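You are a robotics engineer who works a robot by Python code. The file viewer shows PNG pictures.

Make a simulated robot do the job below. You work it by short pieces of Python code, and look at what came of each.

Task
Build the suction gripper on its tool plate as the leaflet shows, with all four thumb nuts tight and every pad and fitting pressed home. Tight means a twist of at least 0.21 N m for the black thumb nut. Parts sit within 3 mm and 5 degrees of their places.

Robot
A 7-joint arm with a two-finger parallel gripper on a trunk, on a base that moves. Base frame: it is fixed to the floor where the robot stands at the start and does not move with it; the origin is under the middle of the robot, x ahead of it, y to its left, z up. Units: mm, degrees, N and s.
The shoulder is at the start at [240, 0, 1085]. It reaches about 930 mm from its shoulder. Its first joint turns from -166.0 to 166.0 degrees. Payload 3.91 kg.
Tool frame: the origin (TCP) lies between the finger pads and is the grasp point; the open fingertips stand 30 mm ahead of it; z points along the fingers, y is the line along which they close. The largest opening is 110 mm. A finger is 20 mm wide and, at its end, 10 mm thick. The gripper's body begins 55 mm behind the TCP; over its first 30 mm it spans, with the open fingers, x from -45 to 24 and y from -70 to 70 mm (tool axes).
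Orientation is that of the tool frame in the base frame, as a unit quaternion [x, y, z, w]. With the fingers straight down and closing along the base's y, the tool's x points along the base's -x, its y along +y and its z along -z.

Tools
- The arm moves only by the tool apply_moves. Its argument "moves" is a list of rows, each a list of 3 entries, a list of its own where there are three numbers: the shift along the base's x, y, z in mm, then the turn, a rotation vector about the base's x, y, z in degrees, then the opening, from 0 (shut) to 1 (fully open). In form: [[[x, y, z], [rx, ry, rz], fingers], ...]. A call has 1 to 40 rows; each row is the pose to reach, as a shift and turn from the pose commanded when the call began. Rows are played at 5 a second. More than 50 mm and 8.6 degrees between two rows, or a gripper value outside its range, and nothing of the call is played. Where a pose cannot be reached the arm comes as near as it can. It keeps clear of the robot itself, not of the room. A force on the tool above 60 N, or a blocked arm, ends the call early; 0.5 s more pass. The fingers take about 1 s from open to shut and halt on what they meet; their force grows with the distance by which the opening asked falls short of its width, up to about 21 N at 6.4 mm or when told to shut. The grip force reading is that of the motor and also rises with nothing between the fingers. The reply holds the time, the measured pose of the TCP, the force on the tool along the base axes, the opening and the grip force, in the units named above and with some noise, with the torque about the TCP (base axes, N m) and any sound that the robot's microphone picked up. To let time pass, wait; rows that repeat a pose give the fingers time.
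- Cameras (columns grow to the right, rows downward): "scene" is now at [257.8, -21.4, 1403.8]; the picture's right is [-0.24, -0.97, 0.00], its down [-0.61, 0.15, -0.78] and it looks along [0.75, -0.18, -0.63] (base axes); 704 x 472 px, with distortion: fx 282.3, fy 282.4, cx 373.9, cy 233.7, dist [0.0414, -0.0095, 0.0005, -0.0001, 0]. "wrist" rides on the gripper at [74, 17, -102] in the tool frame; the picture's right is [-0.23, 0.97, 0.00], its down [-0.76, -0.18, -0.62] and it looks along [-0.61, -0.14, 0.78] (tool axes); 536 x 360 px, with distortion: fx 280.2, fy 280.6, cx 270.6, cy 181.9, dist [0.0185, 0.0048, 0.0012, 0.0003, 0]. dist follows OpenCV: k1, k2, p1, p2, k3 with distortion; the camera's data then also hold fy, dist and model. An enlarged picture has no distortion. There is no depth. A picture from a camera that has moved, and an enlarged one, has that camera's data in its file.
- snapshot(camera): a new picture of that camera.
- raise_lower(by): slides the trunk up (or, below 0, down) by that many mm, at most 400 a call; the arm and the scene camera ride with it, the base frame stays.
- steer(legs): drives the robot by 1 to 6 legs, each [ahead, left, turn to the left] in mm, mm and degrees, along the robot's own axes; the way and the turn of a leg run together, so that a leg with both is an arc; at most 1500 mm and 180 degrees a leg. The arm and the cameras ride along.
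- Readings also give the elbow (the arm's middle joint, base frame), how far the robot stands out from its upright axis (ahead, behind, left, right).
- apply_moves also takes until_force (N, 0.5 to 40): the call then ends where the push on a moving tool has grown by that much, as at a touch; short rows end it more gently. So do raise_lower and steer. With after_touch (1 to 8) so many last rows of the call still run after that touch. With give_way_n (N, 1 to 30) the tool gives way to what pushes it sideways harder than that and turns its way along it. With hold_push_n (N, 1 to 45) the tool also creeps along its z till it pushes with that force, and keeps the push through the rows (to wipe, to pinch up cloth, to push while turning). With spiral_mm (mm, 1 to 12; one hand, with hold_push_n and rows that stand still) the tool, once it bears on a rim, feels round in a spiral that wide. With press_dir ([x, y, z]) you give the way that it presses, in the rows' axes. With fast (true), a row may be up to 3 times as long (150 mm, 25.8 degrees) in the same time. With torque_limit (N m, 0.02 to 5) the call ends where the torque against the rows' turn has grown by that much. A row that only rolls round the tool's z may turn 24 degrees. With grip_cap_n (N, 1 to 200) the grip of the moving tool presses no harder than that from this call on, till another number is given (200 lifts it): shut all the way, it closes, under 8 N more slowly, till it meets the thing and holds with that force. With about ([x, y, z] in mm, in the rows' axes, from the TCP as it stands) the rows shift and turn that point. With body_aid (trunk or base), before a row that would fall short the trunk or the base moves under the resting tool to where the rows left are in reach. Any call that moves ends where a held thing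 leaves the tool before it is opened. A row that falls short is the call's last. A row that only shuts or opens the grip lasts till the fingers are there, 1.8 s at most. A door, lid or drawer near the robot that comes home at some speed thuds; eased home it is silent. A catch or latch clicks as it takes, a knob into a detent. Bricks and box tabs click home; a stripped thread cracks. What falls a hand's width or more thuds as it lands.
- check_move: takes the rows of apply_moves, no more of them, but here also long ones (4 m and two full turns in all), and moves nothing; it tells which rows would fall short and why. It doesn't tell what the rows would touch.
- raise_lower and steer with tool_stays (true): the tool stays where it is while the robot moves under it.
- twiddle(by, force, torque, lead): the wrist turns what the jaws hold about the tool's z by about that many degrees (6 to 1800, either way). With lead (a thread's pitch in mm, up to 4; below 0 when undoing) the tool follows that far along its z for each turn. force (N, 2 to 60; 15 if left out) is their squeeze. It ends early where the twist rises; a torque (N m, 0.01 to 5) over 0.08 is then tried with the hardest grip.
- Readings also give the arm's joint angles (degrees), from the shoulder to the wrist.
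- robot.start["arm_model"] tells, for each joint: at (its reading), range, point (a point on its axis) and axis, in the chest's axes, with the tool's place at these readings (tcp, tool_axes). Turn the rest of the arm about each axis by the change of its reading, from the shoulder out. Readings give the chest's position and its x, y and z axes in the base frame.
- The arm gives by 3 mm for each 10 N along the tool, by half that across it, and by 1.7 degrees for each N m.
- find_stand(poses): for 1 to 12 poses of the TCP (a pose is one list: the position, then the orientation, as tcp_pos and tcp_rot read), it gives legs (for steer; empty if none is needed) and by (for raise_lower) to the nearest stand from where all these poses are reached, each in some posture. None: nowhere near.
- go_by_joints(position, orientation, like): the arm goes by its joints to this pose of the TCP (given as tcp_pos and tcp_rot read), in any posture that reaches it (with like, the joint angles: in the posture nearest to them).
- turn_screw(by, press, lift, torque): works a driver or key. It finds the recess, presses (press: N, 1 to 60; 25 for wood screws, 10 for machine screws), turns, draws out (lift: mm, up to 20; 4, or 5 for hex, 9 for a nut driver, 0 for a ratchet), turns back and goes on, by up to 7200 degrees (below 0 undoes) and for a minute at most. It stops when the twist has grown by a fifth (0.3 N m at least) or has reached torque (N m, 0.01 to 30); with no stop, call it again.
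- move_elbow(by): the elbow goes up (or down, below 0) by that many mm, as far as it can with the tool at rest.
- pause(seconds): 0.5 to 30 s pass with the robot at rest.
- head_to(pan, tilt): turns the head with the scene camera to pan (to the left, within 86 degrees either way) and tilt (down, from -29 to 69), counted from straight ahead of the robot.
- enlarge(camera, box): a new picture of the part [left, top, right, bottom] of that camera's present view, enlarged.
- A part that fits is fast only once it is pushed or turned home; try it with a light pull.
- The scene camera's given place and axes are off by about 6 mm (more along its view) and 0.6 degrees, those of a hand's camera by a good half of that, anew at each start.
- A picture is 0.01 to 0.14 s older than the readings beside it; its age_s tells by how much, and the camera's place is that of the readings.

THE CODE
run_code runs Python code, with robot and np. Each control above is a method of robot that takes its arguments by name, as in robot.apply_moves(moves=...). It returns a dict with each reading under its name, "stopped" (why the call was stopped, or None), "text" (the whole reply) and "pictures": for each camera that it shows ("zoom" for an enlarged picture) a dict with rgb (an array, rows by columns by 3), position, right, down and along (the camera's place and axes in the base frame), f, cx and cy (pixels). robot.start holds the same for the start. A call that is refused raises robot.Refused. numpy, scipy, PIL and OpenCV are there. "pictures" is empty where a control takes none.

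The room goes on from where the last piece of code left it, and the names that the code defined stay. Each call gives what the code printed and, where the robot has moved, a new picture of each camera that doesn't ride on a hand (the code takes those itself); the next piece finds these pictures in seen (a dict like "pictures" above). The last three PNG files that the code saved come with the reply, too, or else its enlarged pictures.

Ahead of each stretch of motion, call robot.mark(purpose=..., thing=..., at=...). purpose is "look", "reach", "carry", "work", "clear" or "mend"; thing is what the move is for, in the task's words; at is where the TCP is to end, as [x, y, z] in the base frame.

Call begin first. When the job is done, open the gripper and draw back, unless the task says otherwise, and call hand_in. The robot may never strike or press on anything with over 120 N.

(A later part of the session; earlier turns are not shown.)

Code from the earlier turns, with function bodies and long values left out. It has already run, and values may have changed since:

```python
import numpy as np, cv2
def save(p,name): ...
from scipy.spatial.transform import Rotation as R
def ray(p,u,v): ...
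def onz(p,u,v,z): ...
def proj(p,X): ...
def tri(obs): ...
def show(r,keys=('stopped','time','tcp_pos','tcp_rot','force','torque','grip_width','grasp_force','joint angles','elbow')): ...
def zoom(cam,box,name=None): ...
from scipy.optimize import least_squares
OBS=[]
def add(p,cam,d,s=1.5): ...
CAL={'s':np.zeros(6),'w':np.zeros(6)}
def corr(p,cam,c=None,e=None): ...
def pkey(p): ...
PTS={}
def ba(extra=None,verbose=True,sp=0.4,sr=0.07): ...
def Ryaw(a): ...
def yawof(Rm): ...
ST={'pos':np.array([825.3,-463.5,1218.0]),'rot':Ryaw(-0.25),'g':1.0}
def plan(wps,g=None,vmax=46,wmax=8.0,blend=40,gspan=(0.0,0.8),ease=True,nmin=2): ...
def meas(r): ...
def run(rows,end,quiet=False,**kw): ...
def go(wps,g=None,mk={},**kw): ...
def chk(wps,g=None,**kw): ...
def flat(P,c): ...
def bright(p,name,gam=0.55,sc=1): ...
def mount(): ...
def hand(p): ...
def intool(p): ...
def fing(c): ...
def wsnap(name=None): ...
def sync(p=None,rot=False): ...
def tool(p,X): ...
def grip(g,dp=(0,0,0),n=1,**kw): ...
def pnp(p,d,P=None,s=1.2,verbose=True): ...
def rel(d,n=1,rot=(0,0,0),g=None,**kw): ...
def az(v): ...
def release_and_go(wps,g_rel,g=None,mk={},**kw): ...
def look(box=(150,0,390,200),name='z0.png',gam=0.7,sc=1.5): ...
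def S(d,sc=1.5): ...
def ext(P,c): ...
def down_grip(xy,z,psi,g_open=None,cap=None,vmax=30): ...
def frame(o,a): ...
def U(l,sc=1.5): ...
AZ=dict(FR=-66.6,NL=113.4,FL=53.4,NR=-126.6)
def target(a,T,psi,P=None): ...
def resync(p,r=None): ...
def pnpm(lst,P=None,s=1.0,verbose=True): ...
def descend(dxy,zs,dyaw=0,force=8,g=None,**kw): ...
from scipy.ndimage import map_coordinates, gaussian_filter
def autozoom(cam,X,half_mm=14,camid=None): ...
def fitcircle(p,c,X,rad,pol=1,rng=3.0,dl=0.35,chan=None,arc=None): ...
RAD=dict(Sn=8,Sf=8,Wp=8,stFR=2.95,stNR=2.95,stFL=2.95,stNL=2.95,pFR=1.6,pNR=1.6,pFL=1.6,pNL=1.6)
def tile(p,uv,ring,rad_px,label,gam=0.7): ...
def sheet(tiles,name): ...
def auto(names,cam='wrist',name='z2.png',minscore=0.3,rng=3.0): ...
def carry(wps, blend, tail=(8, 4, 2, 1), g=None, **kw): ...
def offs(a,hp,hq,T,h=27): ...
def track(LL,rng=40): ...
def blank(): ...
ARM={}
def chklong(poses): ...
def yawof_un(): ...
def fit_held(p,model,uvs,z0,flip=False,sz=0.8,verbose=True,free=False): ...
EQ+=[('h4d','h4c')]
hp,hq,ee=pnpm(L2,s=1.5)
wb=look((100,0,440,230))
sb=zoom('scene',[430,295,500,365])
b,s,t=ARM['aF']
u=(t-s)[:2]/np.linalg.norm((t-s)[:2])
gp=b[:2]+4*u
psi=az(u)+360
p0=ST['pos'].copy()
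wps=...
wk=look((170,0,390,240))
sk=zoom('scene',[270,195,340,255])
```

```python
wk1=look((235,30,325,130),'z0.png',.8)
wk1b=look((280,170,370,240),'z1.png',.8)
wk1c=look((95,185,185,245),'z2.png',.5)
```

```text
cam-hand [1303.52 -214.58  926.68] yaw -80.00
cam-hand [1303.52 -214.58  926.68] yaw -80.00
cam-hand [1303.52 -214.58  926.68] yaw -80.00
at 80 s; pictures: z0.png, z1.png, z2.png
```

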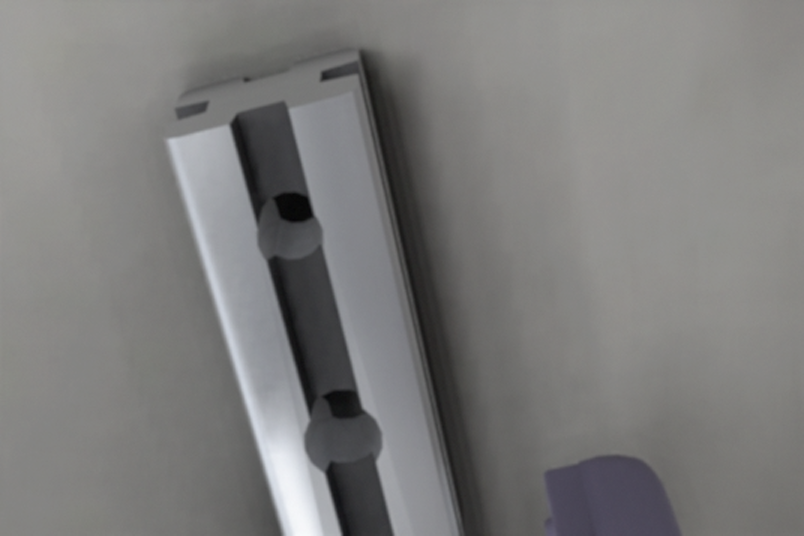

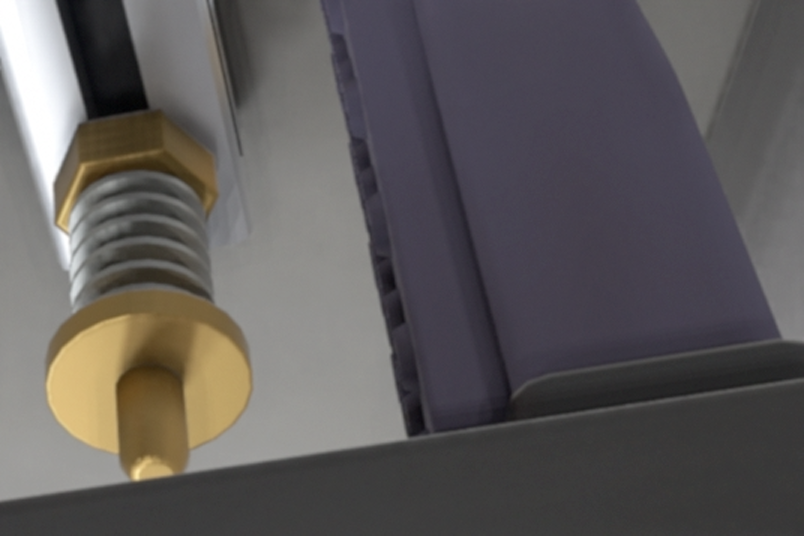

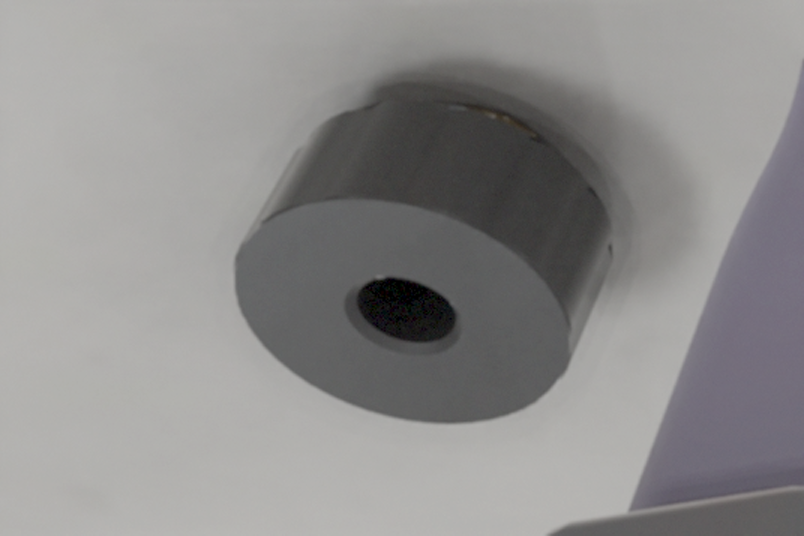

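```python
resync(wk); hp=ST['pos'].copy(); hq=hand(wk)[1]
zt=hp[2]-869.8
def P_(p,uv,z,sc=1.5): return onz(intool(p),*U([uv],sc)[0],z)
for n,uv in dict(s=(290,232),b=(343.5,440),sl=(231,123),sr=(288,105),el=(166,140),er=(357,90),slot2l=(343,535),slot2r=(391,525),sL=(257,238),sR=(323,228),bL=(305,445),bR=(383,436)).items(): print(n,P_(wk1,uv,zt))
for zz in (898,902,906,910):
    print(zz,'flange',P_(wk1b,(149,383),hp[2]-zz),np.linalg.norm(P_(wk1b,(46,392),hp[2]-zz)-P_(wk1b,(252,374),hp[2]-zz)),'tip',P_(wk1b,(152,467),hp[2]-zz))
print('tri flange',tri([(corr(wk1b,'w'),*U([(149,383)])[0]),(corr(sk,'s'),447,182)]),'tip',tri([(corr(wk1b,'w'),*U([(152,467)])[0]),(corr(sk,'s'),444,162)]))
print('nutC',tri([(corr(wk1c,'w'),*U([(402,314)])[0]),(corr(sk,'s'),553,435)]))
```

```text
s [28.33 -0.32 56.84]
b [ 4.96 -0.25 56.84]
sl [39.75 -3.3  56.84]
sr [40.08  2.55 56.84]
el [39.7  -9.98 56.84]
er [39.87  9.39 56.84]
slot2l [-6.55 -3.05 56.84]
slot2r [-6.55  2.68 56.84]
sL [28.51 -3.77 56.84]
sR [27.95  3.07 56.84]
bL [ 5.35 -4.59 56.84]
bR [ 4.43  4.15 56.84]
898 flange [-60.4    0.07  28.64] 17.9047682649492 tip [-71.17  -1.64  28.64]
902 flange [-56.2    0.63  24.64] 17.3525515630194 tip [-66.64  -1.03  24.64]
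906 flange [-52.     1.19  20.64] 16.800334861089606 tip [-62.1   -0.42  20.64]
910 flange [-47.8    1.75  16.64] 16.248118159159805 tip [-57.57   0.19  16.64]
tri flange (array([1313.98, -274.11,  897.64]), [0.17, 0.17]) tip (array([1313.76, -274.13,  907.27]), [0.1, 0.1])
nutC (array([1191.82, -297.71,  869.06]), [0.55, 0.55])
at 80 s; pictures: none, as the robot has not moved
```

```python
ST['rot']=Ryaw(yawof(hq))
c_=hp+hq.apply([0.5,-0.25,0])
r=down_grip(c_[:2],883.5,yawof(hq)+0.3,vmax=22)
wk2=look((215,40,345,200),gam=.7)
wk3=look((170,0,390,240),'z1.png')
```

```text
stopped: None | time: 82.1 | tcp_pos: [1302.1, -215.3, 882.0] | tcp_rot: [0.644, 0.765, 0.001, -0.001] | force: [0.1, 0.3, -0.2] | torque: [0.0, 0.06, 0.01] | grip_width: 19.8 | grasp_force: 21.3 | joint angles: [-16.8, 91.1, 94.1, 26.4, 85.9, 89.2, -109.7] | elbow: [941.5, -189.5, 1090.3]
   >> ["joints allow a turn about the tool's z of: [280.0, -60.0]"]
   cmd [1303.17 -213.89  883.5 ] yaw -79.70 err [-1.07 -1.41 -1.5 ] [ 0.16  0.01 -0.49]
cam-hand [1301.69 -215.38  881.88] yaw -80.13
cam-hand [1301.69 -215.38  881.88] yaw -80.13
at 82 s; pictures: scene, z0.png, z1.png
```

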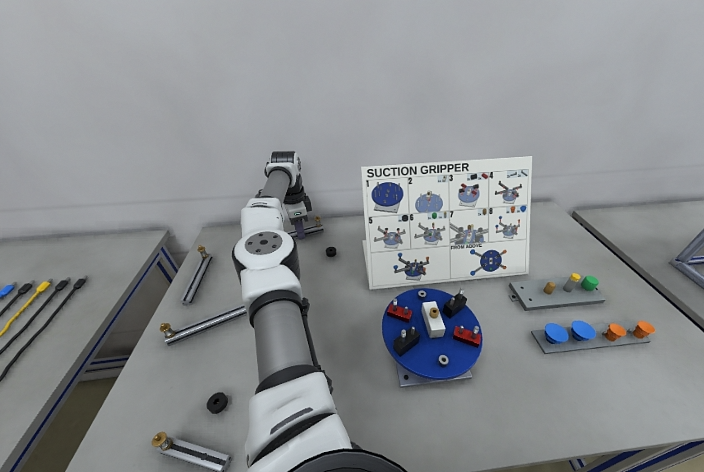

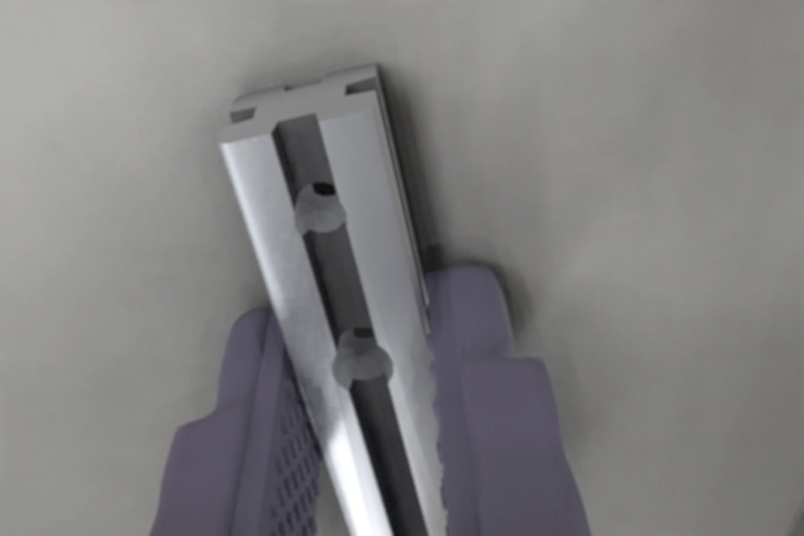

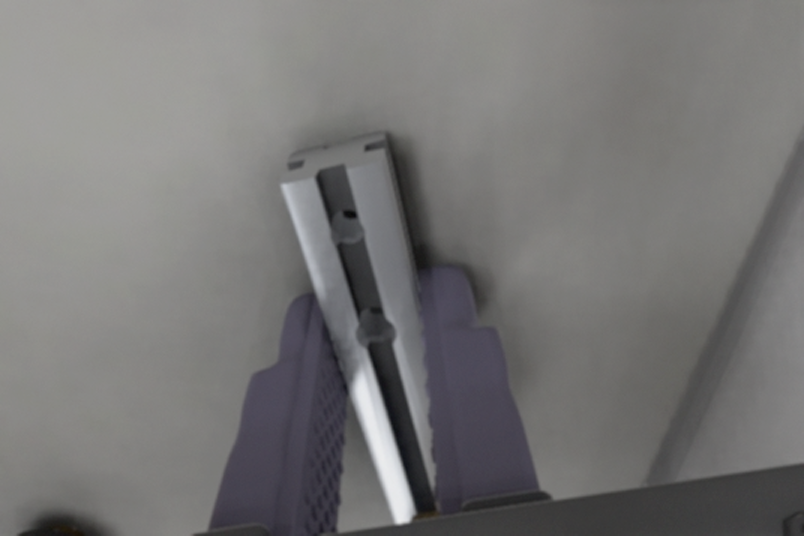

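```python
zt=881.95-869.8
for n,uv in dict(s=(320,213),b=(363,364),sl=(272,133),sr=(317,118),el=(219,145),er=(376,106),slot2l=(393,535),slot2r=(427,530)).items(): print(n,P_(wk2,uv,zt))
hs=P_(wk2,(320,213),zt); hb=P_(wk2,(363,364),zt); mid=(hs+hb)/2
psi=AZ['NR']+360; xy=((PTS['stNR']+PTS['pNR'])/2-Ryaw(psi).apply([mid[0],0,0]))[:2]; zb=zt+20; print(xy,zb)
p0=ST['pos'].copy()
robot.mark(purpose='carry',thing='short arm',at=[xy[0],xy[1],943.3+zb])
zh=972.2+zb+4.5
r=carry([(p0+[-8,0,70],280),((960,-235,1050),262),((xy[0],xy[1],1052),psi),((xy[0],xy[1],zh),psi)],blend=[30,70,18],tail=(6,3,1.5))
wa=look((215,40,345,200))
sa1=zoom('scene',[440,295,540,385]); bright(sa1,'z1.png',.7)
LL=auto(['Sn','stFR','pFR'],minscore=.6)
```

```text
s [29.99  0.24 12.15]
b [ 7.1   0.32 12.15]
sl [40.96 -2.73 12.15]
sr [41.44  2.96 12.15]
el [41.03 -9.37 12.15]
er [41.21 10.06 12.15]
slot2l [-25.64  -2.52  12.15]
slot2r [-25.79   3.07  12.15]
[ 816.45 -520.51] 32.15000000000009
stopped: None | time: 86.6 | tcp_pos: [815.3, -520.6, 1009.8] | tcp_rot: [0.894, 0.448, 0.001, 0.0] | force: [-0.2, 0.3, -1.1] | torque: [0.01, -0.04, -0.02] | grip_width: 19.8 | grasp_force: 20.7 | joint angles: [-20.7, 110.4, 77.3, 129.5, 66.4, 86.4, -163.8] | elbow: [910.0, -171.6, 1224.2]
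   >> ["joints allow a turn about the tool's z of: [340.0, -10.0]"]
   cmd [ 816.45 -520.51 1008.85] yaw -126.60 err [-1.15 -0.09  0.95] [ 0.05 -0.1  -0.17]
cam-hand [ 815.49 -520.97 1008.86] yaw -126.69
at 87 s; pictures: scene, z0.png, z1.png, z2.png
```

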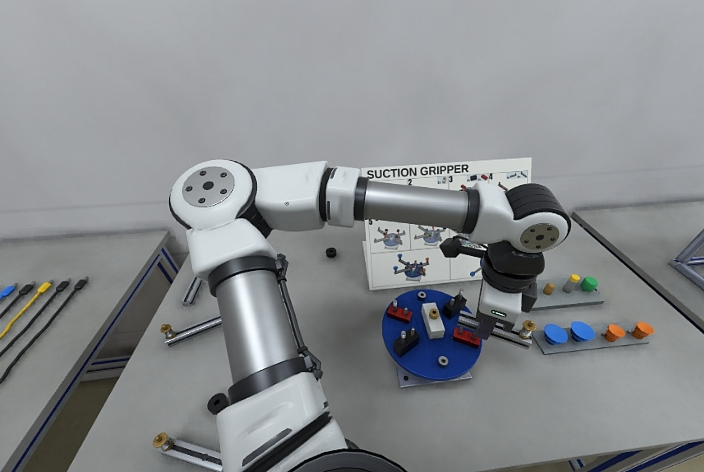

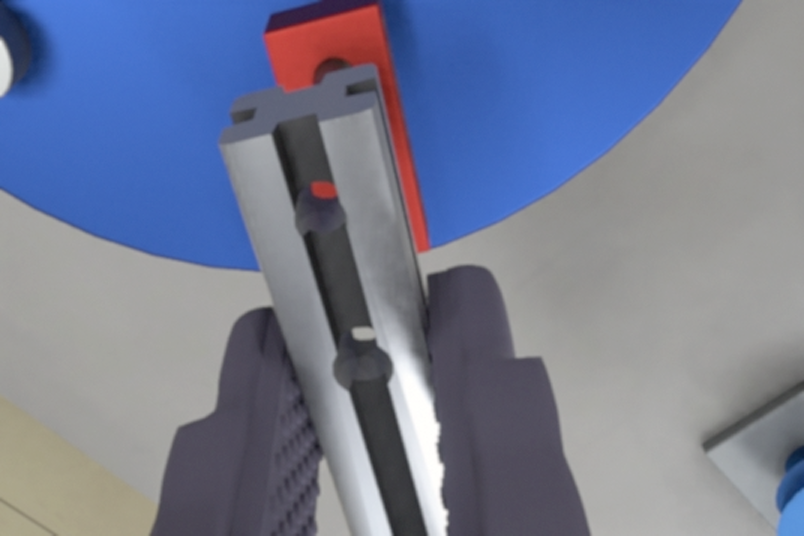

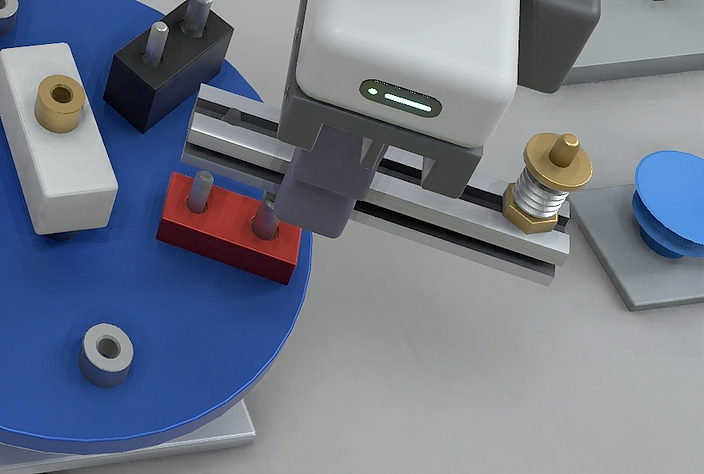

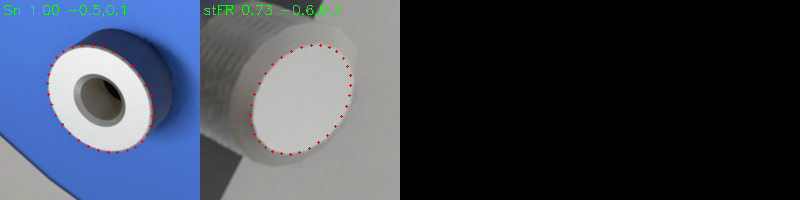

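```python
wa1=look((240,60,330,120),'z0.png',.8)
wa2=look((245,110,335,170),'z1.png',.8)
sa2=zoom('scene',[450,305,495,345]); bright(sa2,'z2.png',.8)
```

```text
cam-hand [ 815.49 -520.97 1008.86] yaw -126.69
cam-hand [ 815.49 -520.97 1008.86] yaw -126.69
at 87 s; pictures: z0.png, z1.png, z2.png
```

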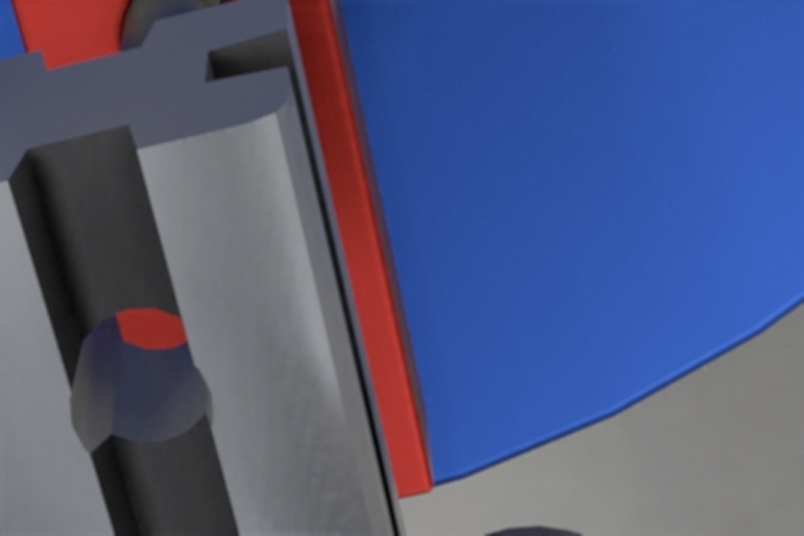

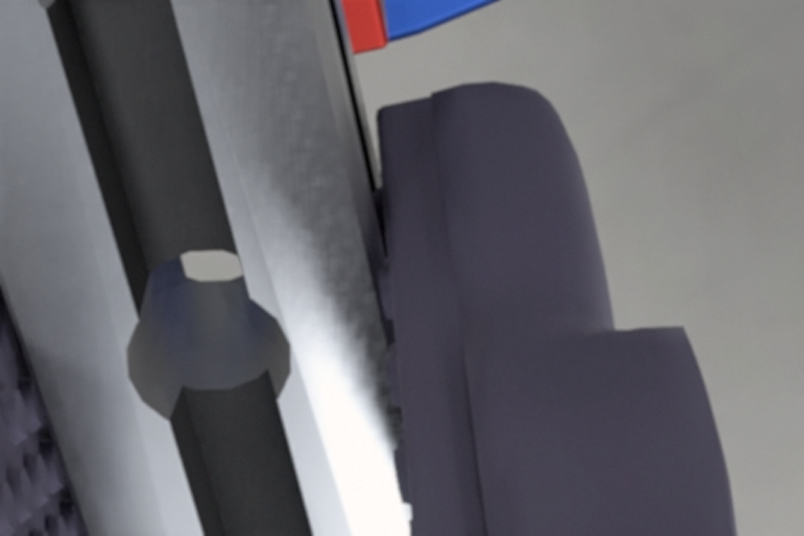

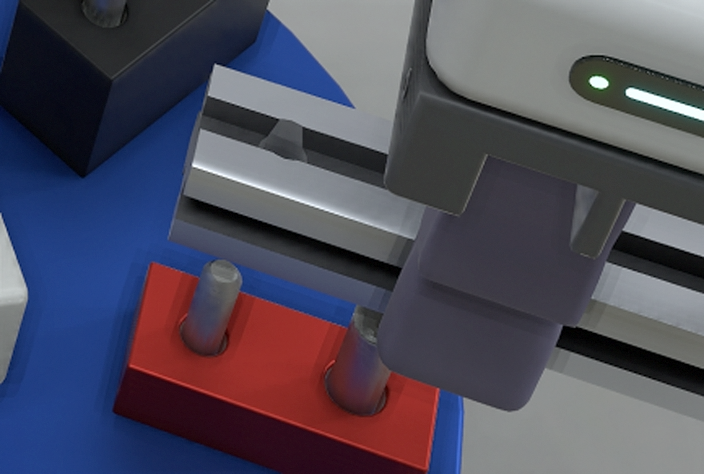

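```python
add(wa1,'w',S(dict(a1sl=(9,182),a1sr=(137,149))),1.0)
add(sa2,'s',dict(a1sr=(207,97),a1sl=(200,128),pNR=(223,269)),2)
add(sa1,'s',dict(Wp=(62,93),Sn=(108,347),pFR=(161,26)),1.5)
EQ+=[('a1sl','a1sr')]
for p,d in LL: add(p,'w',d,1.5)
_=ba(ext,verbose=False,sp=1.0,sr=0.08); print(CAL)
hp,hq,ee=pnpm(LL,s=1.5)
for k in('a1sl','a1sr'): print(k,hq.inv().apply(PTS[k]-hp))
for zt in (12.15,hq.inv().apply(PTS['a1sl']-hp)[2]):
    hs=np.mean([P_(wa1,uv,zt) for uv in [(73,388),(91,453),(196,364),(208,416)]],0)
    hb=np.mean([P_(wa2,uv,zt) for uv in [(141,316),(171,420),(250,297),(279,400)]],0)
    sl=P_(wa1,(9,182),zt); sr=P_(wa1,(137,149),zt)
    print(zt,hs,hb,sl,sr)
    H=hp+hq.apply([hb+[0,0,20],hs+[0,0,20]]); print('  stud off',PTS['stNR']-H[0],'pin off',PTS['pNR']-H[1])
```

```text
{'s': array([ -0.07,   1.92, -11.62,  -0.39,  -0.1 ,  -0.08]), 'w': array([ 0.65, -1.84, -0.81, -0.26, -0.26, -0.15])}
pnp e [ 0.51 -0.18  0.18 -0.   -0.01 -0.01] hand [ 816.01 -521.14 1009.02] yaw -126.69 res [-0.  -0.1  0.1  0.1]
a1sl [40.34 -3.14 13.53]
a1sr [40.43  2.9  13.59]
12.15 [29.21  0.17 12.15] [ 6.3   0.21 12.15] [40.78 -2.9  12.15] [40.89  3.09 12.15]
  stud off [ 0.61  1.46 -4.26] pin off [  0.7    1.38 -16.33]
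13.533359470155595 [28.64 -0.05 13.53] [ 5.45 -0.01 13.53] [40.35 -3.15 13.53] [40.46  2.91 13.53]
  stud off [ 1.29  2.01 -2.87] pin off [  1.22   1.71 -14.95]
at 87 s; pictures: none, as the robot has not moved
```

```python
zt=12.7
hs=np.mean([P_(wa1,uv,zt) for uv in [(73,388),(91,453),(196,364),(208,416)]],0)
hb=np.mean([P_(wa2,uv,zt) for uv in [(141,316),(171,420),(250,297),(279,400)]],0)
def offs2(a,hp,hq,hb,hs):
    H=hp+hq.apply([hb+[0,0,20],hs+[0,0,20]]); d1=PTS['st'+a]-H[0]; d2=PTS['p'+a]-H[1]
    print('stud off',d1,'pin off',d2,'yaw off %.2f'%((AZ[a]-yawof(hq)+180)%360-180)); return d1,d2
ST['pos']=hp
r=descend((1.1,1.5),[1008,1006,1004,1002,998.5,996,994.7],force=8)
L2=track(LL); hp,hq,ee=pnpm(L2,s=1.5); _=offs2('NR',hp,hq,hb,hs); blank()
```

```text
stopped: None | time: 88.2 | tcp_pos: [816.2, -519.3, 996.2] | tcp_rot: [0.894, 0.448, 0.001, 0.0] | force: [1.1, -0.4, -1.0] | torque: [-0.01, -0.02, -0.02] | grip_width: 19.8 | grasp_force: 21.4 | joint angles: [-20.8, 109.3, 78.6, 130.3, 68.2, 85.9, -164.1] | elbow: [913.0, -173.0, 1212.8]
   >> ["joints allow a turn about the tool's z of: [340.0, -10.0]"]
   cmd [ 817.11 -519.64  994.7 ] yaw -126.60 err [-0.91  0.34  1.5 ] [ 0.05 -0.1  -0.17]
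Sn 1.00 [-0.5 -0.4]; stFR 0.95 [-0.6 -0.7]; 
pnp e [ 0.57  0.54 -0.15  0.    0.02  0.07] hand [ 817.23 -518.9   995.67] yaw -126.75 res [ 0.1  0.8 -0.1 -0.8]
stud off [-0.34 -0.58  9.65] pin off [-0.33 -0.73 -2.44] yaw off 0.15
at 88 s; pictures: scene, z2.png
```

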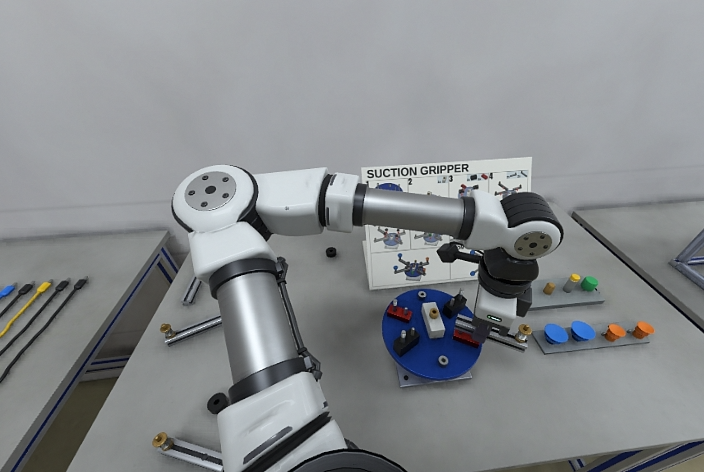

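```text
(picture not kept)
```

```python
ST['pos']=hp
r=descend((-0.2,-0.6),[995,993.5,991.5,989.5,985,980,977.5,975.5,974],force=8)
wb=look((100,0,440,230))
sb=zoom('scene',[440,295,540,385]); bright(sb,'z1.png',.7)
```

```text
stopped: None | time: 90.2 | tcp_pos: [817.1, -520.3, 976.1] | tcp_rot: [0.894, 0.448, 0.002, 0.0] | force: [0.2, -1.7, 5.4] | torque: [0.05, -0.06, -0.01] | grip_width: 19.8 | grasp_force: 20.5 | joint angles: [-20.2, 108.5, 81.6, 131.3, 70.8, 84.1, -164.8] | elbow: [916.3, -176.1, 1207.0]
   >> ["joints allow a turn about the tool's z of: [340.0, -10.0]"]
   cmd [ 817.03 -519.5   974.  ] yaw -126.60 err [ 0.07 -0.8   2.1 ] [ 0.1  -0.2  -0.17]
cam-hand [ 816.02 -521.03  976.21] yaw -126.80
at 90 s; pictures: scene, z0.png, z1.png
```

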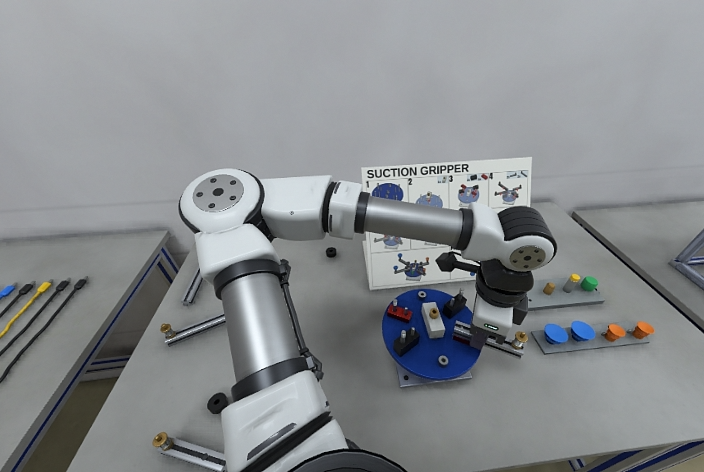

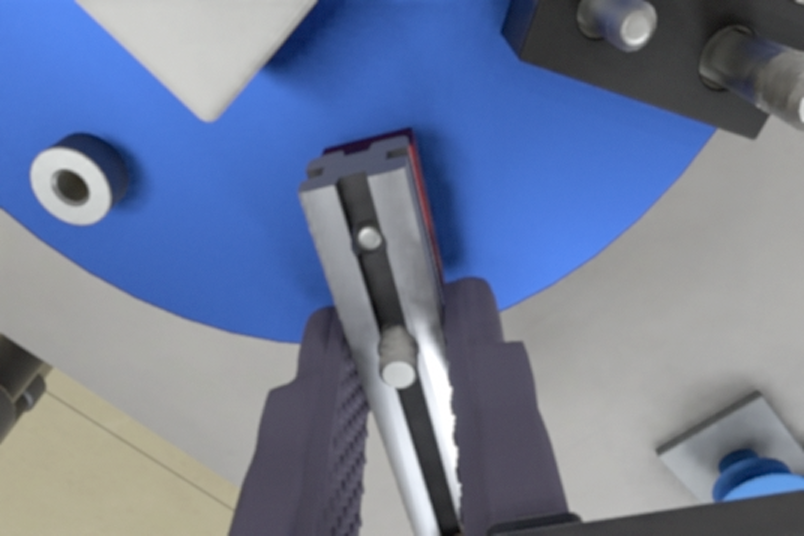

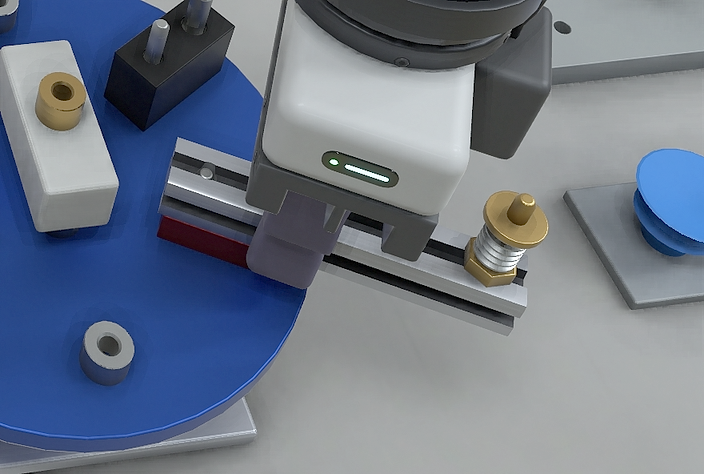

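```python
add(wb,'w',S(dict(Sn=(71,186),pFR=(636,29),pNR=(369,239),stNR=(398,374))),1.0)
b,s,t=ARM['L1']; u=(t-s)[:2]/np.linalg.norm((t-s)[:2]); gp=b[:2]+15*u; psi=az(u); print(gp,psi)
p0=ST['pos'].copy()
wps=[(p0+[0,0,85],233.4),((930,-250,1055),170),((gp[0]-12,gp[1]-25,990),psi+4),((gp[0],gp[1],958),psi),((gp[0],gp[1],928),psi)]
ST['psi']=233.4
_=chklong([(w_[0],w_[1]) for w_ in wps]+[((gp[0],gp[1],883),psi),((gp[0],gp[1],1060),psi),((829.7,-372.5,1060),113.4),((829.7,-372.5,987),113.4)])
if 'every row' in _['text']:
    robot.mark(purpose='clear',thing='short arm',at=(p0+[0,0,70]).tolist())
    r=grip(38/110)
    robot.mark(purpose='reach',thing='long arm',at=[gp[0],gp[1],883])
    r=go(wps,blend=[30,70,30,12],g=40/110)
    wk=look((170,0,390,240))
    sk=zoom('scene',[430,295,540,385]); bright(sk,'z1.png',.7)
```

```text
[1037.18  -38.68] 105.24544684373754
every row is in reach
stopped: None | time: 91.4 | tcp_pos: [817.2, -520.4, 976.1] | tcp_rot: [0.894, 0.448, 0.001, 0.0] | force: [-0.5, 1.0, -0.1] | torque: [0.0, -0.02, 0.0] | grip_width: 37.8 | grasp_force: 0.0 | joint angles: [-20.3, 108.5, 81.6, 131.3, 70.7, 84.1, -164.8] | elbow: [917.3, -170.4, 1206.5]
   >> ['mean force: [0.37, -0.07, 0.34]', "joints allow a turn about the tool's z of: [340.0, -10.0]"]
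   cmd [ 817.03 -519.5   974.  ] yaw -126.60 err [ 0.17 -0.9   2.1 ] [ 0.05 -0.1  -0.17]
stopped: None | time: 96.0 | tcp_pos: [1037.7, -39.2, 927.2] | tcp_rot: [0.792, -0.61, 0.0, 0.0] | force: [-0.7, 0.4, -0.5] | torque: [-0.01, 0.0, 0.01] | grip_width: 39.6 | grasp_force: 0.1 | joint angles: [-77.5, 91.3, 84.5, 102.9, 87.6, 95.1, 49.4] | elbow: [700.1, 85.3, 1099.4]
   >> ["joints allow a turn about the tool's z of: [120.0, -220.0]"]
   cmd [1037.18  -38.68  928.  ] yaw 105.25 err [ 0.52 -0.52 -0.8 ] [-0.   -0.   -0.45]
cam-hand [1036.57  -38.2   926.99] yaw 104.85
at 96 s; pictures: scene, z0.png, z1.png
```

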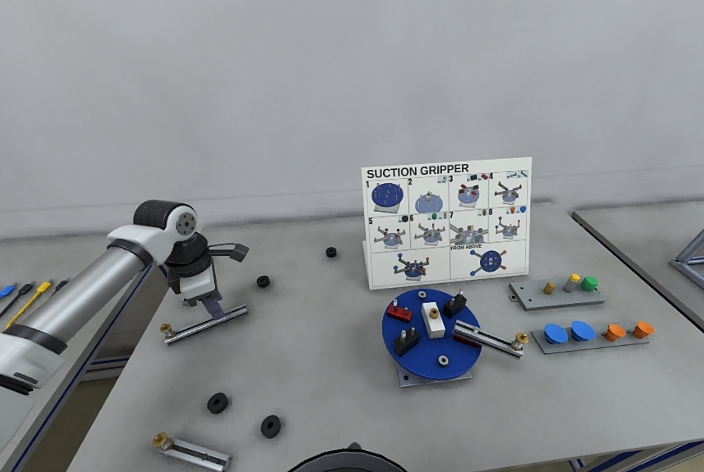

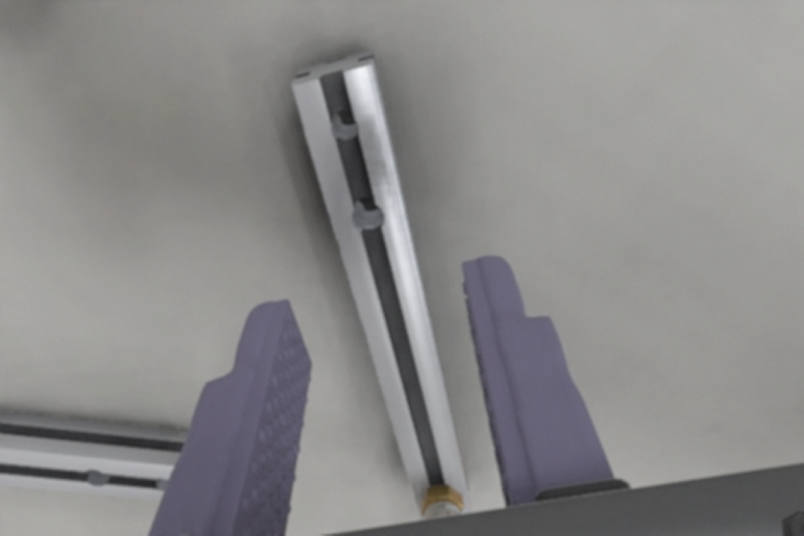

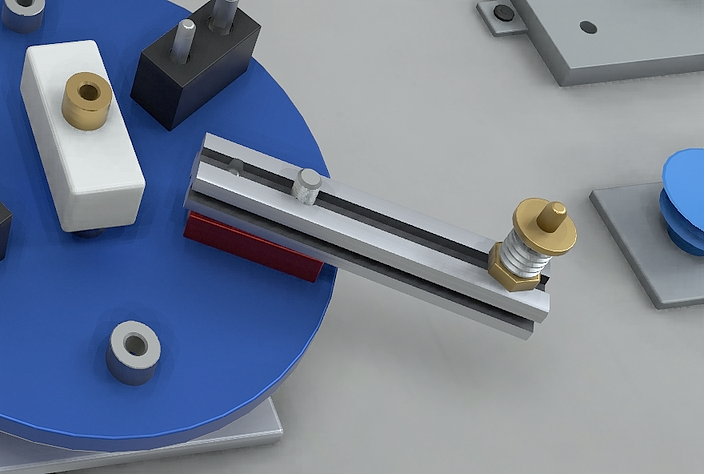

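```python
def arm_grasp(wk,s_uv,b_uv,far_uv,xb):
    resync(wk); hp=ST['pos'].copy(); hq=hand(wk)[1]; zt=hp[2]-869.8
    s=P_(wk,s_uv,zt); b=P_(wk,b_uv,zt); f=P_(wk,far_uv,zt); u=(s-f)/np.linalg.norm(s-f)
    c=b-xb*u; dpsi=-az(u); print(s,b,f,'grip at',c,'dpsi %.2f'%dpsi)
    ST['rot']=Ryaw(yawof(hq))
    return hp+hq.apply([c[0],c[1],0]),yawof(hq)+dpsi
c_,psi=arm_grasp(wk,(345,128),(368,217),(435.5,484),15)
r=down_grip(c_[:2]+[0.8,-0.6],884,psi,vmax=22)
wk2=look((215,20,345,200),gam=.7)
```

```text
[36.62 -0.79 57.3 ] [14.1  -0.74 57.3 ] [-87.28  -1.02  57.3 ] grip at [-0.9  -0.77 57.3 ] dpsi -0.10
stopped: None | time: 97.9 | tcp_pos: [1038.0, -37.3, 885.0] | tcp_rot: [0.793, -0.61, 0.0, -0.002] | force: [-0.3, 0.6, -0.1] | torque: [-0.06, 0.02, 0.01] | grip_width: 19.7 | grasp_force: 20.9 | joint angles: [-77.8, 88.4, 88.5, 103.3, 91.3, 91.8, 49.5] | elbow: [699.5, 87.5, 1080.3]
   >> ["joints allow a turn about the tool's z of: [120.0, -220.0]"]
   cmd [1038.44  -38.23  884.  ] yaw 104.75 err [-0.44  0.93  1.  ] [ 0.18 -0.14  0.11]
cam-hand [1038.45  -37.8   883.36] yaw 104.80
at 98 s; pictures: scene, z0.png
```

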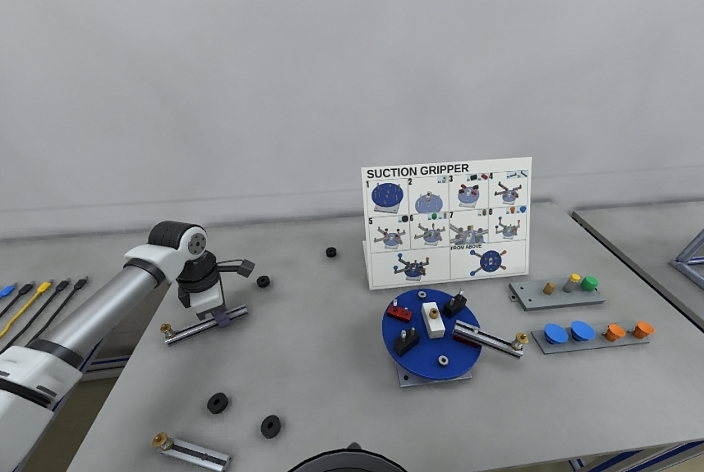

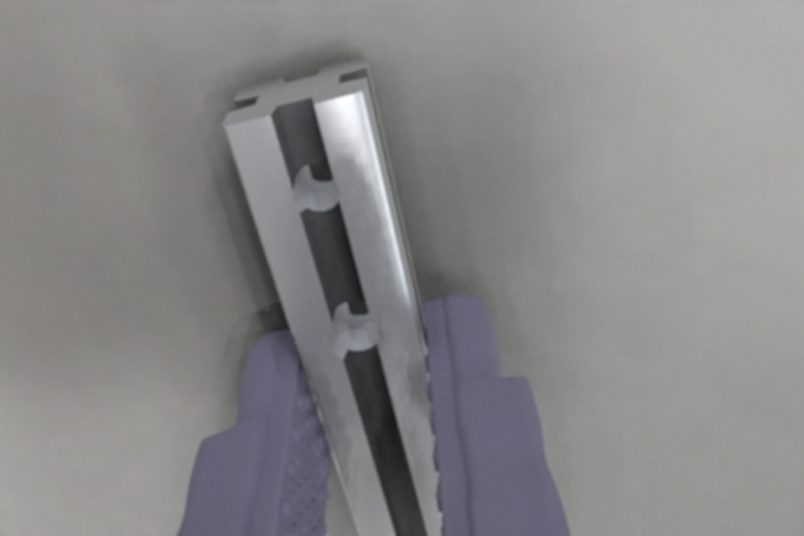

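```python
zt=884.1-869.8
for n,uv in dict(s=(316,194),b=(356,335),sl=(270,113),sr=(313,104),slot2l=(393,535),slot2r=(424,530)).items(): print(n,P_(wk2,uv,zt))
hs=P_(wk2,(316,194),zt); hb=P_(wk2,(356,335),zt); mid=(hs+hb)/2
a='NL'; psi=AZ[a]; xy=((PTS['st'+a]+PTS['p'+a])/2-Ryaw(psi).apply([mid[0]-0.4,0,0]))[:2]; zb=zt+20; print(xy,zb)
p0=ST['pos'].copy()
robot.mark(purpose='carry',thing='long arm',at=[xy[0],xy[1],956.8+zb])
zh=985.8+zb+5
r=carry([(p0+[0,0,80],104.8),((xy[0]+35,xy[1]+60,1065),112),((xy[0],xy[1],1065),psi),((xy[0],xy[1],zh),psi)],blend=[35,40,15],tail=(6,3,1.5))
wa=look((215,20,345,200))
sa1=zoom('scene',[320,300,440,400]); bright(sa1,'z1.png',.7)
wf=look((60,0,480,260),'z2.png')
```

```text
s [37.17  0.21 14.3 ]
b [14.64  0.31 14.3 ]
sl [48.77 -2.76 14.3 ]
sr [48.56  3.   14.3 ]
slot2l [-27.48  -3.08  14.3 ]
slot2r [-27.54   2.77  14.3 ]
[ 829.92 -373.24] 34.30000000000007
stopped: None | time: 101.4 | tcp_pos: [829.2, -371.6, 1025.1] | tcp_rot: [0.836, -0.549, 0.001, 0.001] | force: [-0.7, -0.5, -0.6] | torque: [-0.03, 0.02, 0.01] | grip_width: 19.7 | grasp_force: 21.0 | joint angles: [-52.2, 107.2, 65.9, 141.7, 60.8, 90.4, -27.0] | elbow: [819.0, -10.7, 1213.5]
   >> ["joints allow a turn about the tool's z of: [210.0, -150.0]"]
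   cmd [ 829.92 -373.24 1025.1 ] yaw 113.40 err [-0.72  1.64  0.  ] [-0.16 -0.03  0.01]
cam-hand [ 830.06 -371.04 1024.31] yaw 113.36
cam-hand [ 830.06 -371.04 1024.31] yaw 113.36
at 101 s; pictures: scene, z0.png, z1.png, z2.png
```

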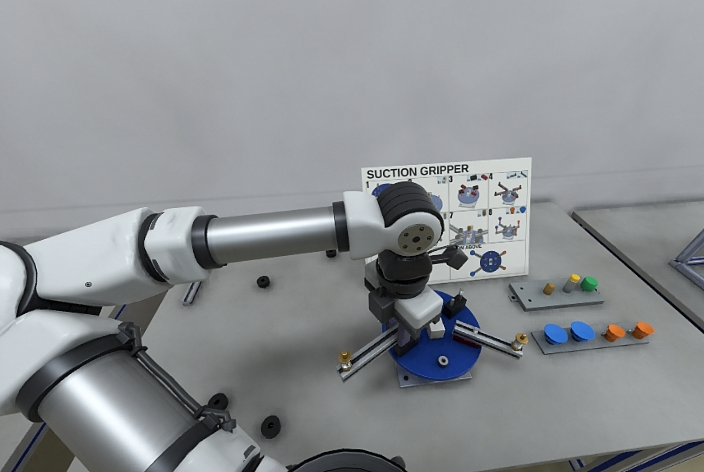

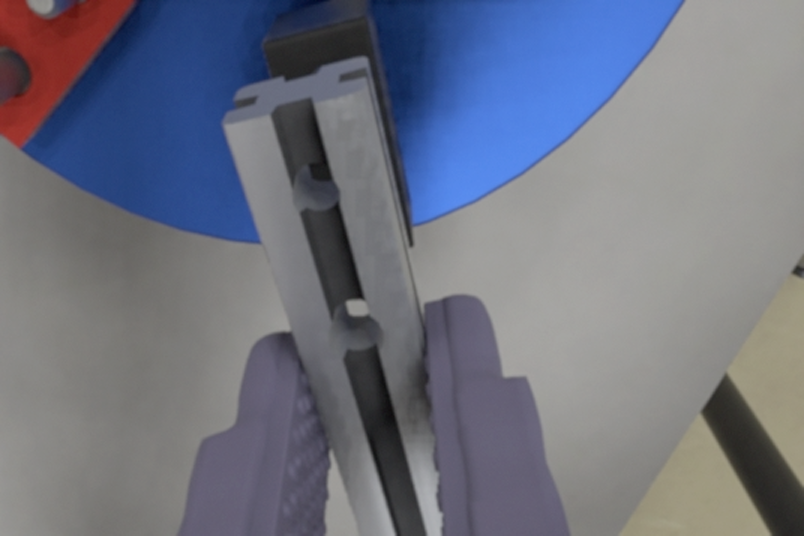

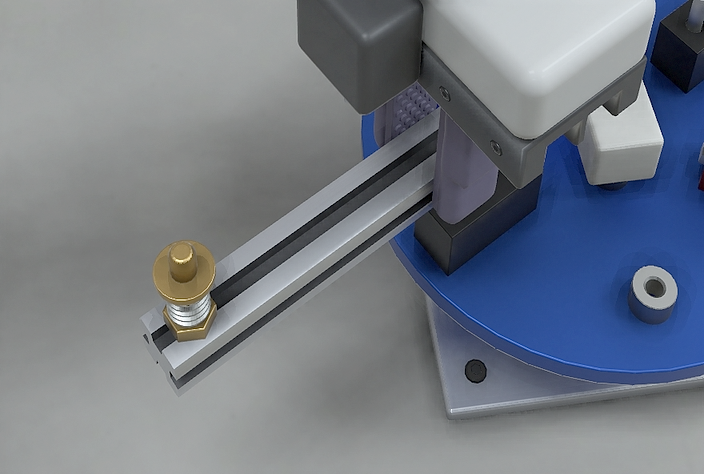

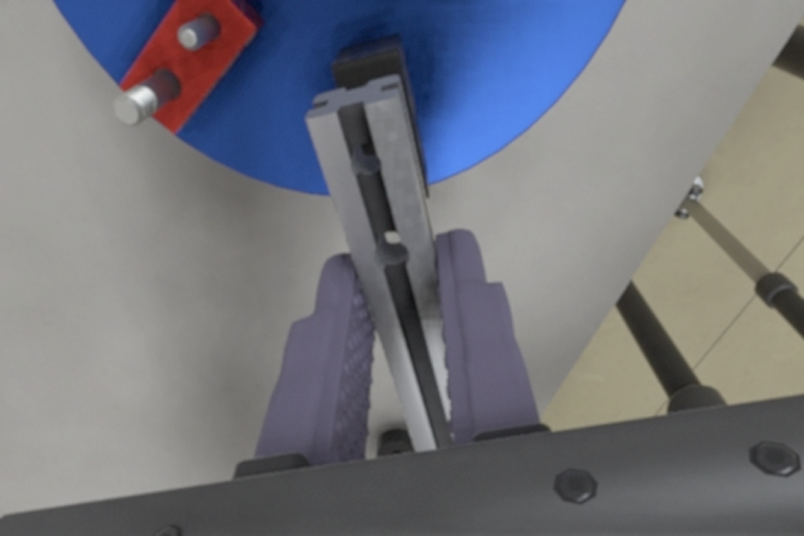

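```python
wa1=look((215,30,305,100),'z0.png',.8)
wa2=look((225,95,315,165),'z1.png',.8)
wa3=look((105,5,195,75),'z2.png',.8)
```

```text
cam-hand [ 830.06 -371.04 1024.31] yaw 113.36
cam-hand [ 830.06 -371.04 1024.31] yaw 113.36
cam-hand [ 830.06 -371.04 1024.31] yaw 113.36
at 101 s; pictures: z0.png, z1.png, z2.png
```

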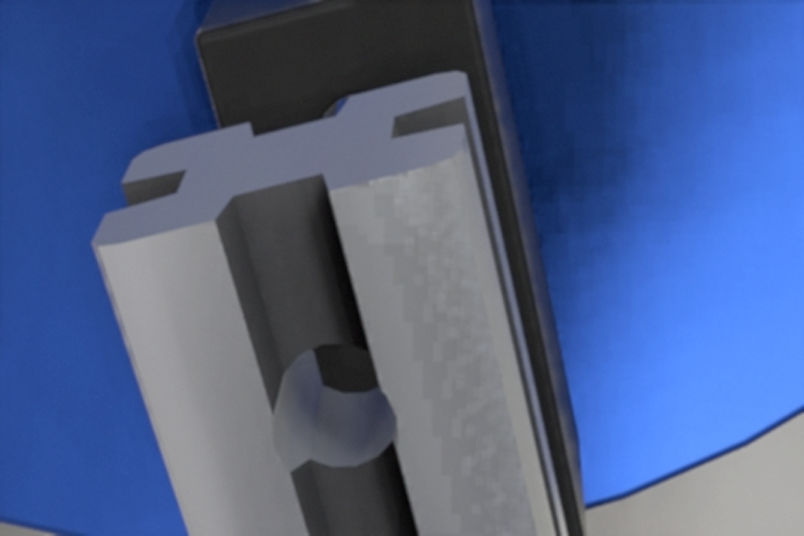

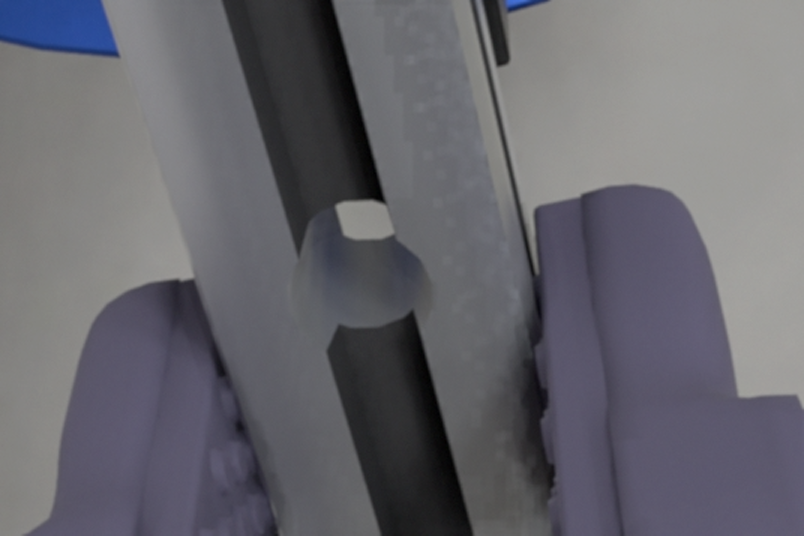

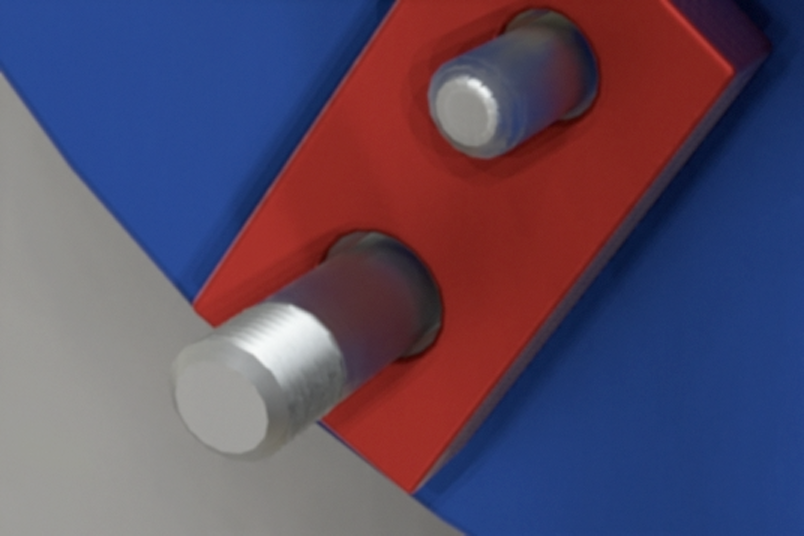

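```python
def fit_arm(items,z0,sz=0.6,sp=2.0):
    """items: (pic, uv, model pt)"""
    ts=[intool(p) for p,_,_ in items]; uv=np.array(U([u for _,u,_ in items])); X=np.array([x for _,_,x in items],float)
    B=R.from_euler('y',180,degrees=True)
    def T(e,X): return (R.from_rotvec(e[3:],degrees=True)*B).apply(X)+e[:3]
    def res(e):
        P=T(e,X); pr=np.array([proj(t,x)[0] for t,x in zip(ts,P)])
        zg=e[2]+np.radians(e[4])*e[0]   # top height at the grip
        return np.concatenate([((pr-uv)/1.2).ravel(),[(e[1]-.08)/.15,(zg-z0)/sz,e[3]/.3,e[4]/sp,e[5]/.5]])
    e=least_squares(res,[20,0,z0,0,0,0],loss='soft_l1',f_scale=2).x
    print('arm',e,'res',(res(e)[:-5]*1.2).round(1))
    return lambda X: T(e,np.array(X,float)),e
XE=-23.05
def m2(*l): return tuple(np.mean(l,0))
T,e=fit_arm([(wa1,(216,221),(XE,-3,0)),(wa1,(330,191),(XE,3,0)),(wa1,(250,122),(XE,-3,-20)),(wa1,(347,97),(XE,3,-20)),
 (wa1,m2((274,411),(290,473)),(-11.45,-3,0)),(wa1,m2((382,390),(395,441)),(-11.45,3,0)),(wa2,m2((299,254),(327,350)),(11.45,-3,0)),(wa2,m2((394,236),(419,333)),(11.45,3,0))],14.3)
# rim of the plate
def rimpts(p,c,C,rad,z=929.3,step=3):
    img=p['rgb'].astype(float); bl=gaussian_filter((img[...,2]-img[...,0])/(img.sum(2)+30),0.7); H,W=bl.shape; out=[]
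    for th in np.radians(np.arange(0,360,step)):
        d=np.array([np.cos(th),np.sin(th),0]); P0=np.array([C[0],C[1],z])
        if np.dot(c['position']-(P0+rad*d),d)>-5: continue
        rr=np.arange(-3,3.01,.05); uv=proj(c,P0+(rad+rr)[:,None]*d)
        if uv.min()<2 or uv[:,0].max()>W-3 or uv[:,1].max()>H-3: continue
        v=map_coordinates(bl,[uv[:,1],uv[:,0]],order=1)
        if v[:20].min()>0.2 and np.abs(v[-20:]).max()<0.04:
            i=np.argmax(v<(v[:20].mean()+v[-20:].mean())/2); out.append((th,rr[i],uv[i]))
    return out
CEN=np.mean([PTS[k] for k in ['Sn','Sf','stFR','stFL','stNR','stNL','pFR','pFL','pNR','pNL']],0); print(CEN)
pics={}
for o in OBS:
    if o[1]=='w' and 'rgb' in o[0] and o[2] in RAD: pics.setdefault(pkey(o[0]),{}).setdefault(id(o[0]),(o[0],{}))[1][o[2]]=(o[3],o[4])
for k,g in pics.items():
    lst=list(g.values())
    if sum(len(d) for _,d in lst)<3: continue
    _,_,ee=pnpm(lst,verbose=False)
    pts=sum([rimpts(p,corr(p,'w',None,ee),CEN,90) for p,_ in lst],[])
    if pts: print(len(pts),np.mean([x[1] for x in pts]).round(2),np.std([x[1] for x in pts]).round(2))
```

```text
arm [25.29  0.06 15.08  0.24  0.14 -0.01] res [ 0.  -0.1 -0.4  0.9 -0.3  0.   1.4 -0.4 -0.6 -1.2 -0.3 -0.3 -0.3  1.5  1.1 -0.1]
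[ 865.2  -454.75  966.9 ]
2 -1.15 0.1
1 -0.4 0.0
at 101 s; pictures: none, as the robot has not moved
```

```python
LL=[(wa3,S(dict(pFL=(461,111),stFL=(220,408))))]
hp,hq,ee=pnpm(LL,s=1.5)
def offs3(a,hp,hq,T):
    H=hp+hq.apply(T([(11.45,0,-20),(-11.45,0,-20)])); d1=PTS['st'+a]-H[0]; d2=PTS['p'+a]-H[1]
    print('stud off',d1,'pin off',d2,'yaw off %.2f'%((AZ[a]-az(H[0]-H[1])+180)%360-180)); return d1,d2
_=offs3('NL',hp,hq,T)
q=corr(wa1,'w',None,ee); print('spacer corner',onz(q,*U([(199,36)])[0],956.8))
u=np.array([np.cos(np.radians(113.4)),np.sin(np.radians(113.4)),0]); v=np.array([-u[1],u[0],0]); m=(PTS['stNL']+PTS['pNL'])/2
print('expected',m-21.05*u-9.7*v)
c=corr(sa1,'s'); tip=hp+hq.apply(T([(11.45+111,0,37.5)]))[0]; print('tip pred',proj(c,tip),'Sn pred',proj(c,PTS['Sn']))
```

```text
pnp e [-0.59 -0.83 -0.21 -0.01  0.01 -0.01] hand [ 829.45 -371.9  1024.09] yaw 113.35 res [ 0.7 -0.  -0.5 -0.1]
stud off [ 0.54 -1.32 -2.63] pin off [  0.4   -1.4  -14.69] yaw off 0.04
spacer corner [ 857.69 -412.32  956.8 ]
expected [ 857.31 -412.11  980.45]
tip pred [[178.04 257.  ]] Sn pred [[654.55 287.07]]
at 101 s; pictures: none, as the robot has not moved
```

```python
ST['pos']=hp
r=descend((0.7,-1.6),[1023.5,1022,1020,1018,1014.5,1012,1010.7],force=8)
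L2=track(LL); L2+=auto(['Sn'],minscore=.6); hp,hq,ee=pnpm(L2,s=1.5); _=offs3('NL',hp,hq,T)
wa1b=look((215,30,305,100),'z0.png',.8)
```

```text
stopped: None | time: 103.1 | tcp_pos: [828.7, -374.1, 1012.4] | tcp_rot: [0.836, -0.549, -0.001, 0.0] | force: [-2.0, 4.0, -0.8] | torque: [0.04, 0.03, 0.01] | grip_width: 19.7 | grasp_force: 21.3 | joint angles: [-51.2, 107.1, 68.3, 142.2, 62.6, 89.3, -27.7] | elbow: [826.5, -13.6, 1203.9]
   >> ["joints allow a turn about the tool's z of: [210.0, -150.0]"]
   cmd [ 830.15 -373.5  1010.7 ] yaw 113.40 err [-1.45 -0.6   1.7 ] [0.06 0.1  0.01]
pFL 0.99 [-0.9  0.4]; stFL 0.97 [-0.8  0.6]; 
Traceback (most recent call last):
  File "code84", line 4, in <module>
    L2=track(LL); L2+=auto(['Sn'],minscore=.6); hp,hq,ee=pnpm(L2,s=1.5); _=offs3('NL',hp,hq,T)
                      ~~~~^^^^^^^^^^^^^^^^^^^^
  File "code37", line 51, in auto
    sheet(tiles,name); return out
    ~~~~~^^^^^^^^^^^^
  File "code37", line 40, in sheet
    Image.fromarray(np.vstack([np.hstack(tiles[i:i+4]) for i in range(0,len(tiles),4)])).save(name)
                    ~~~~~~~~~^^^^^^^^^^^^^^^^^^^^^^^^^^^^^^^^^^^^^^^^^^^^^^^^^^^^^^^^^^
ValueError: need at least one array to concatenate
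at 103 s; pictures: scene, 333_zoom.png, 335_zoom.png
```

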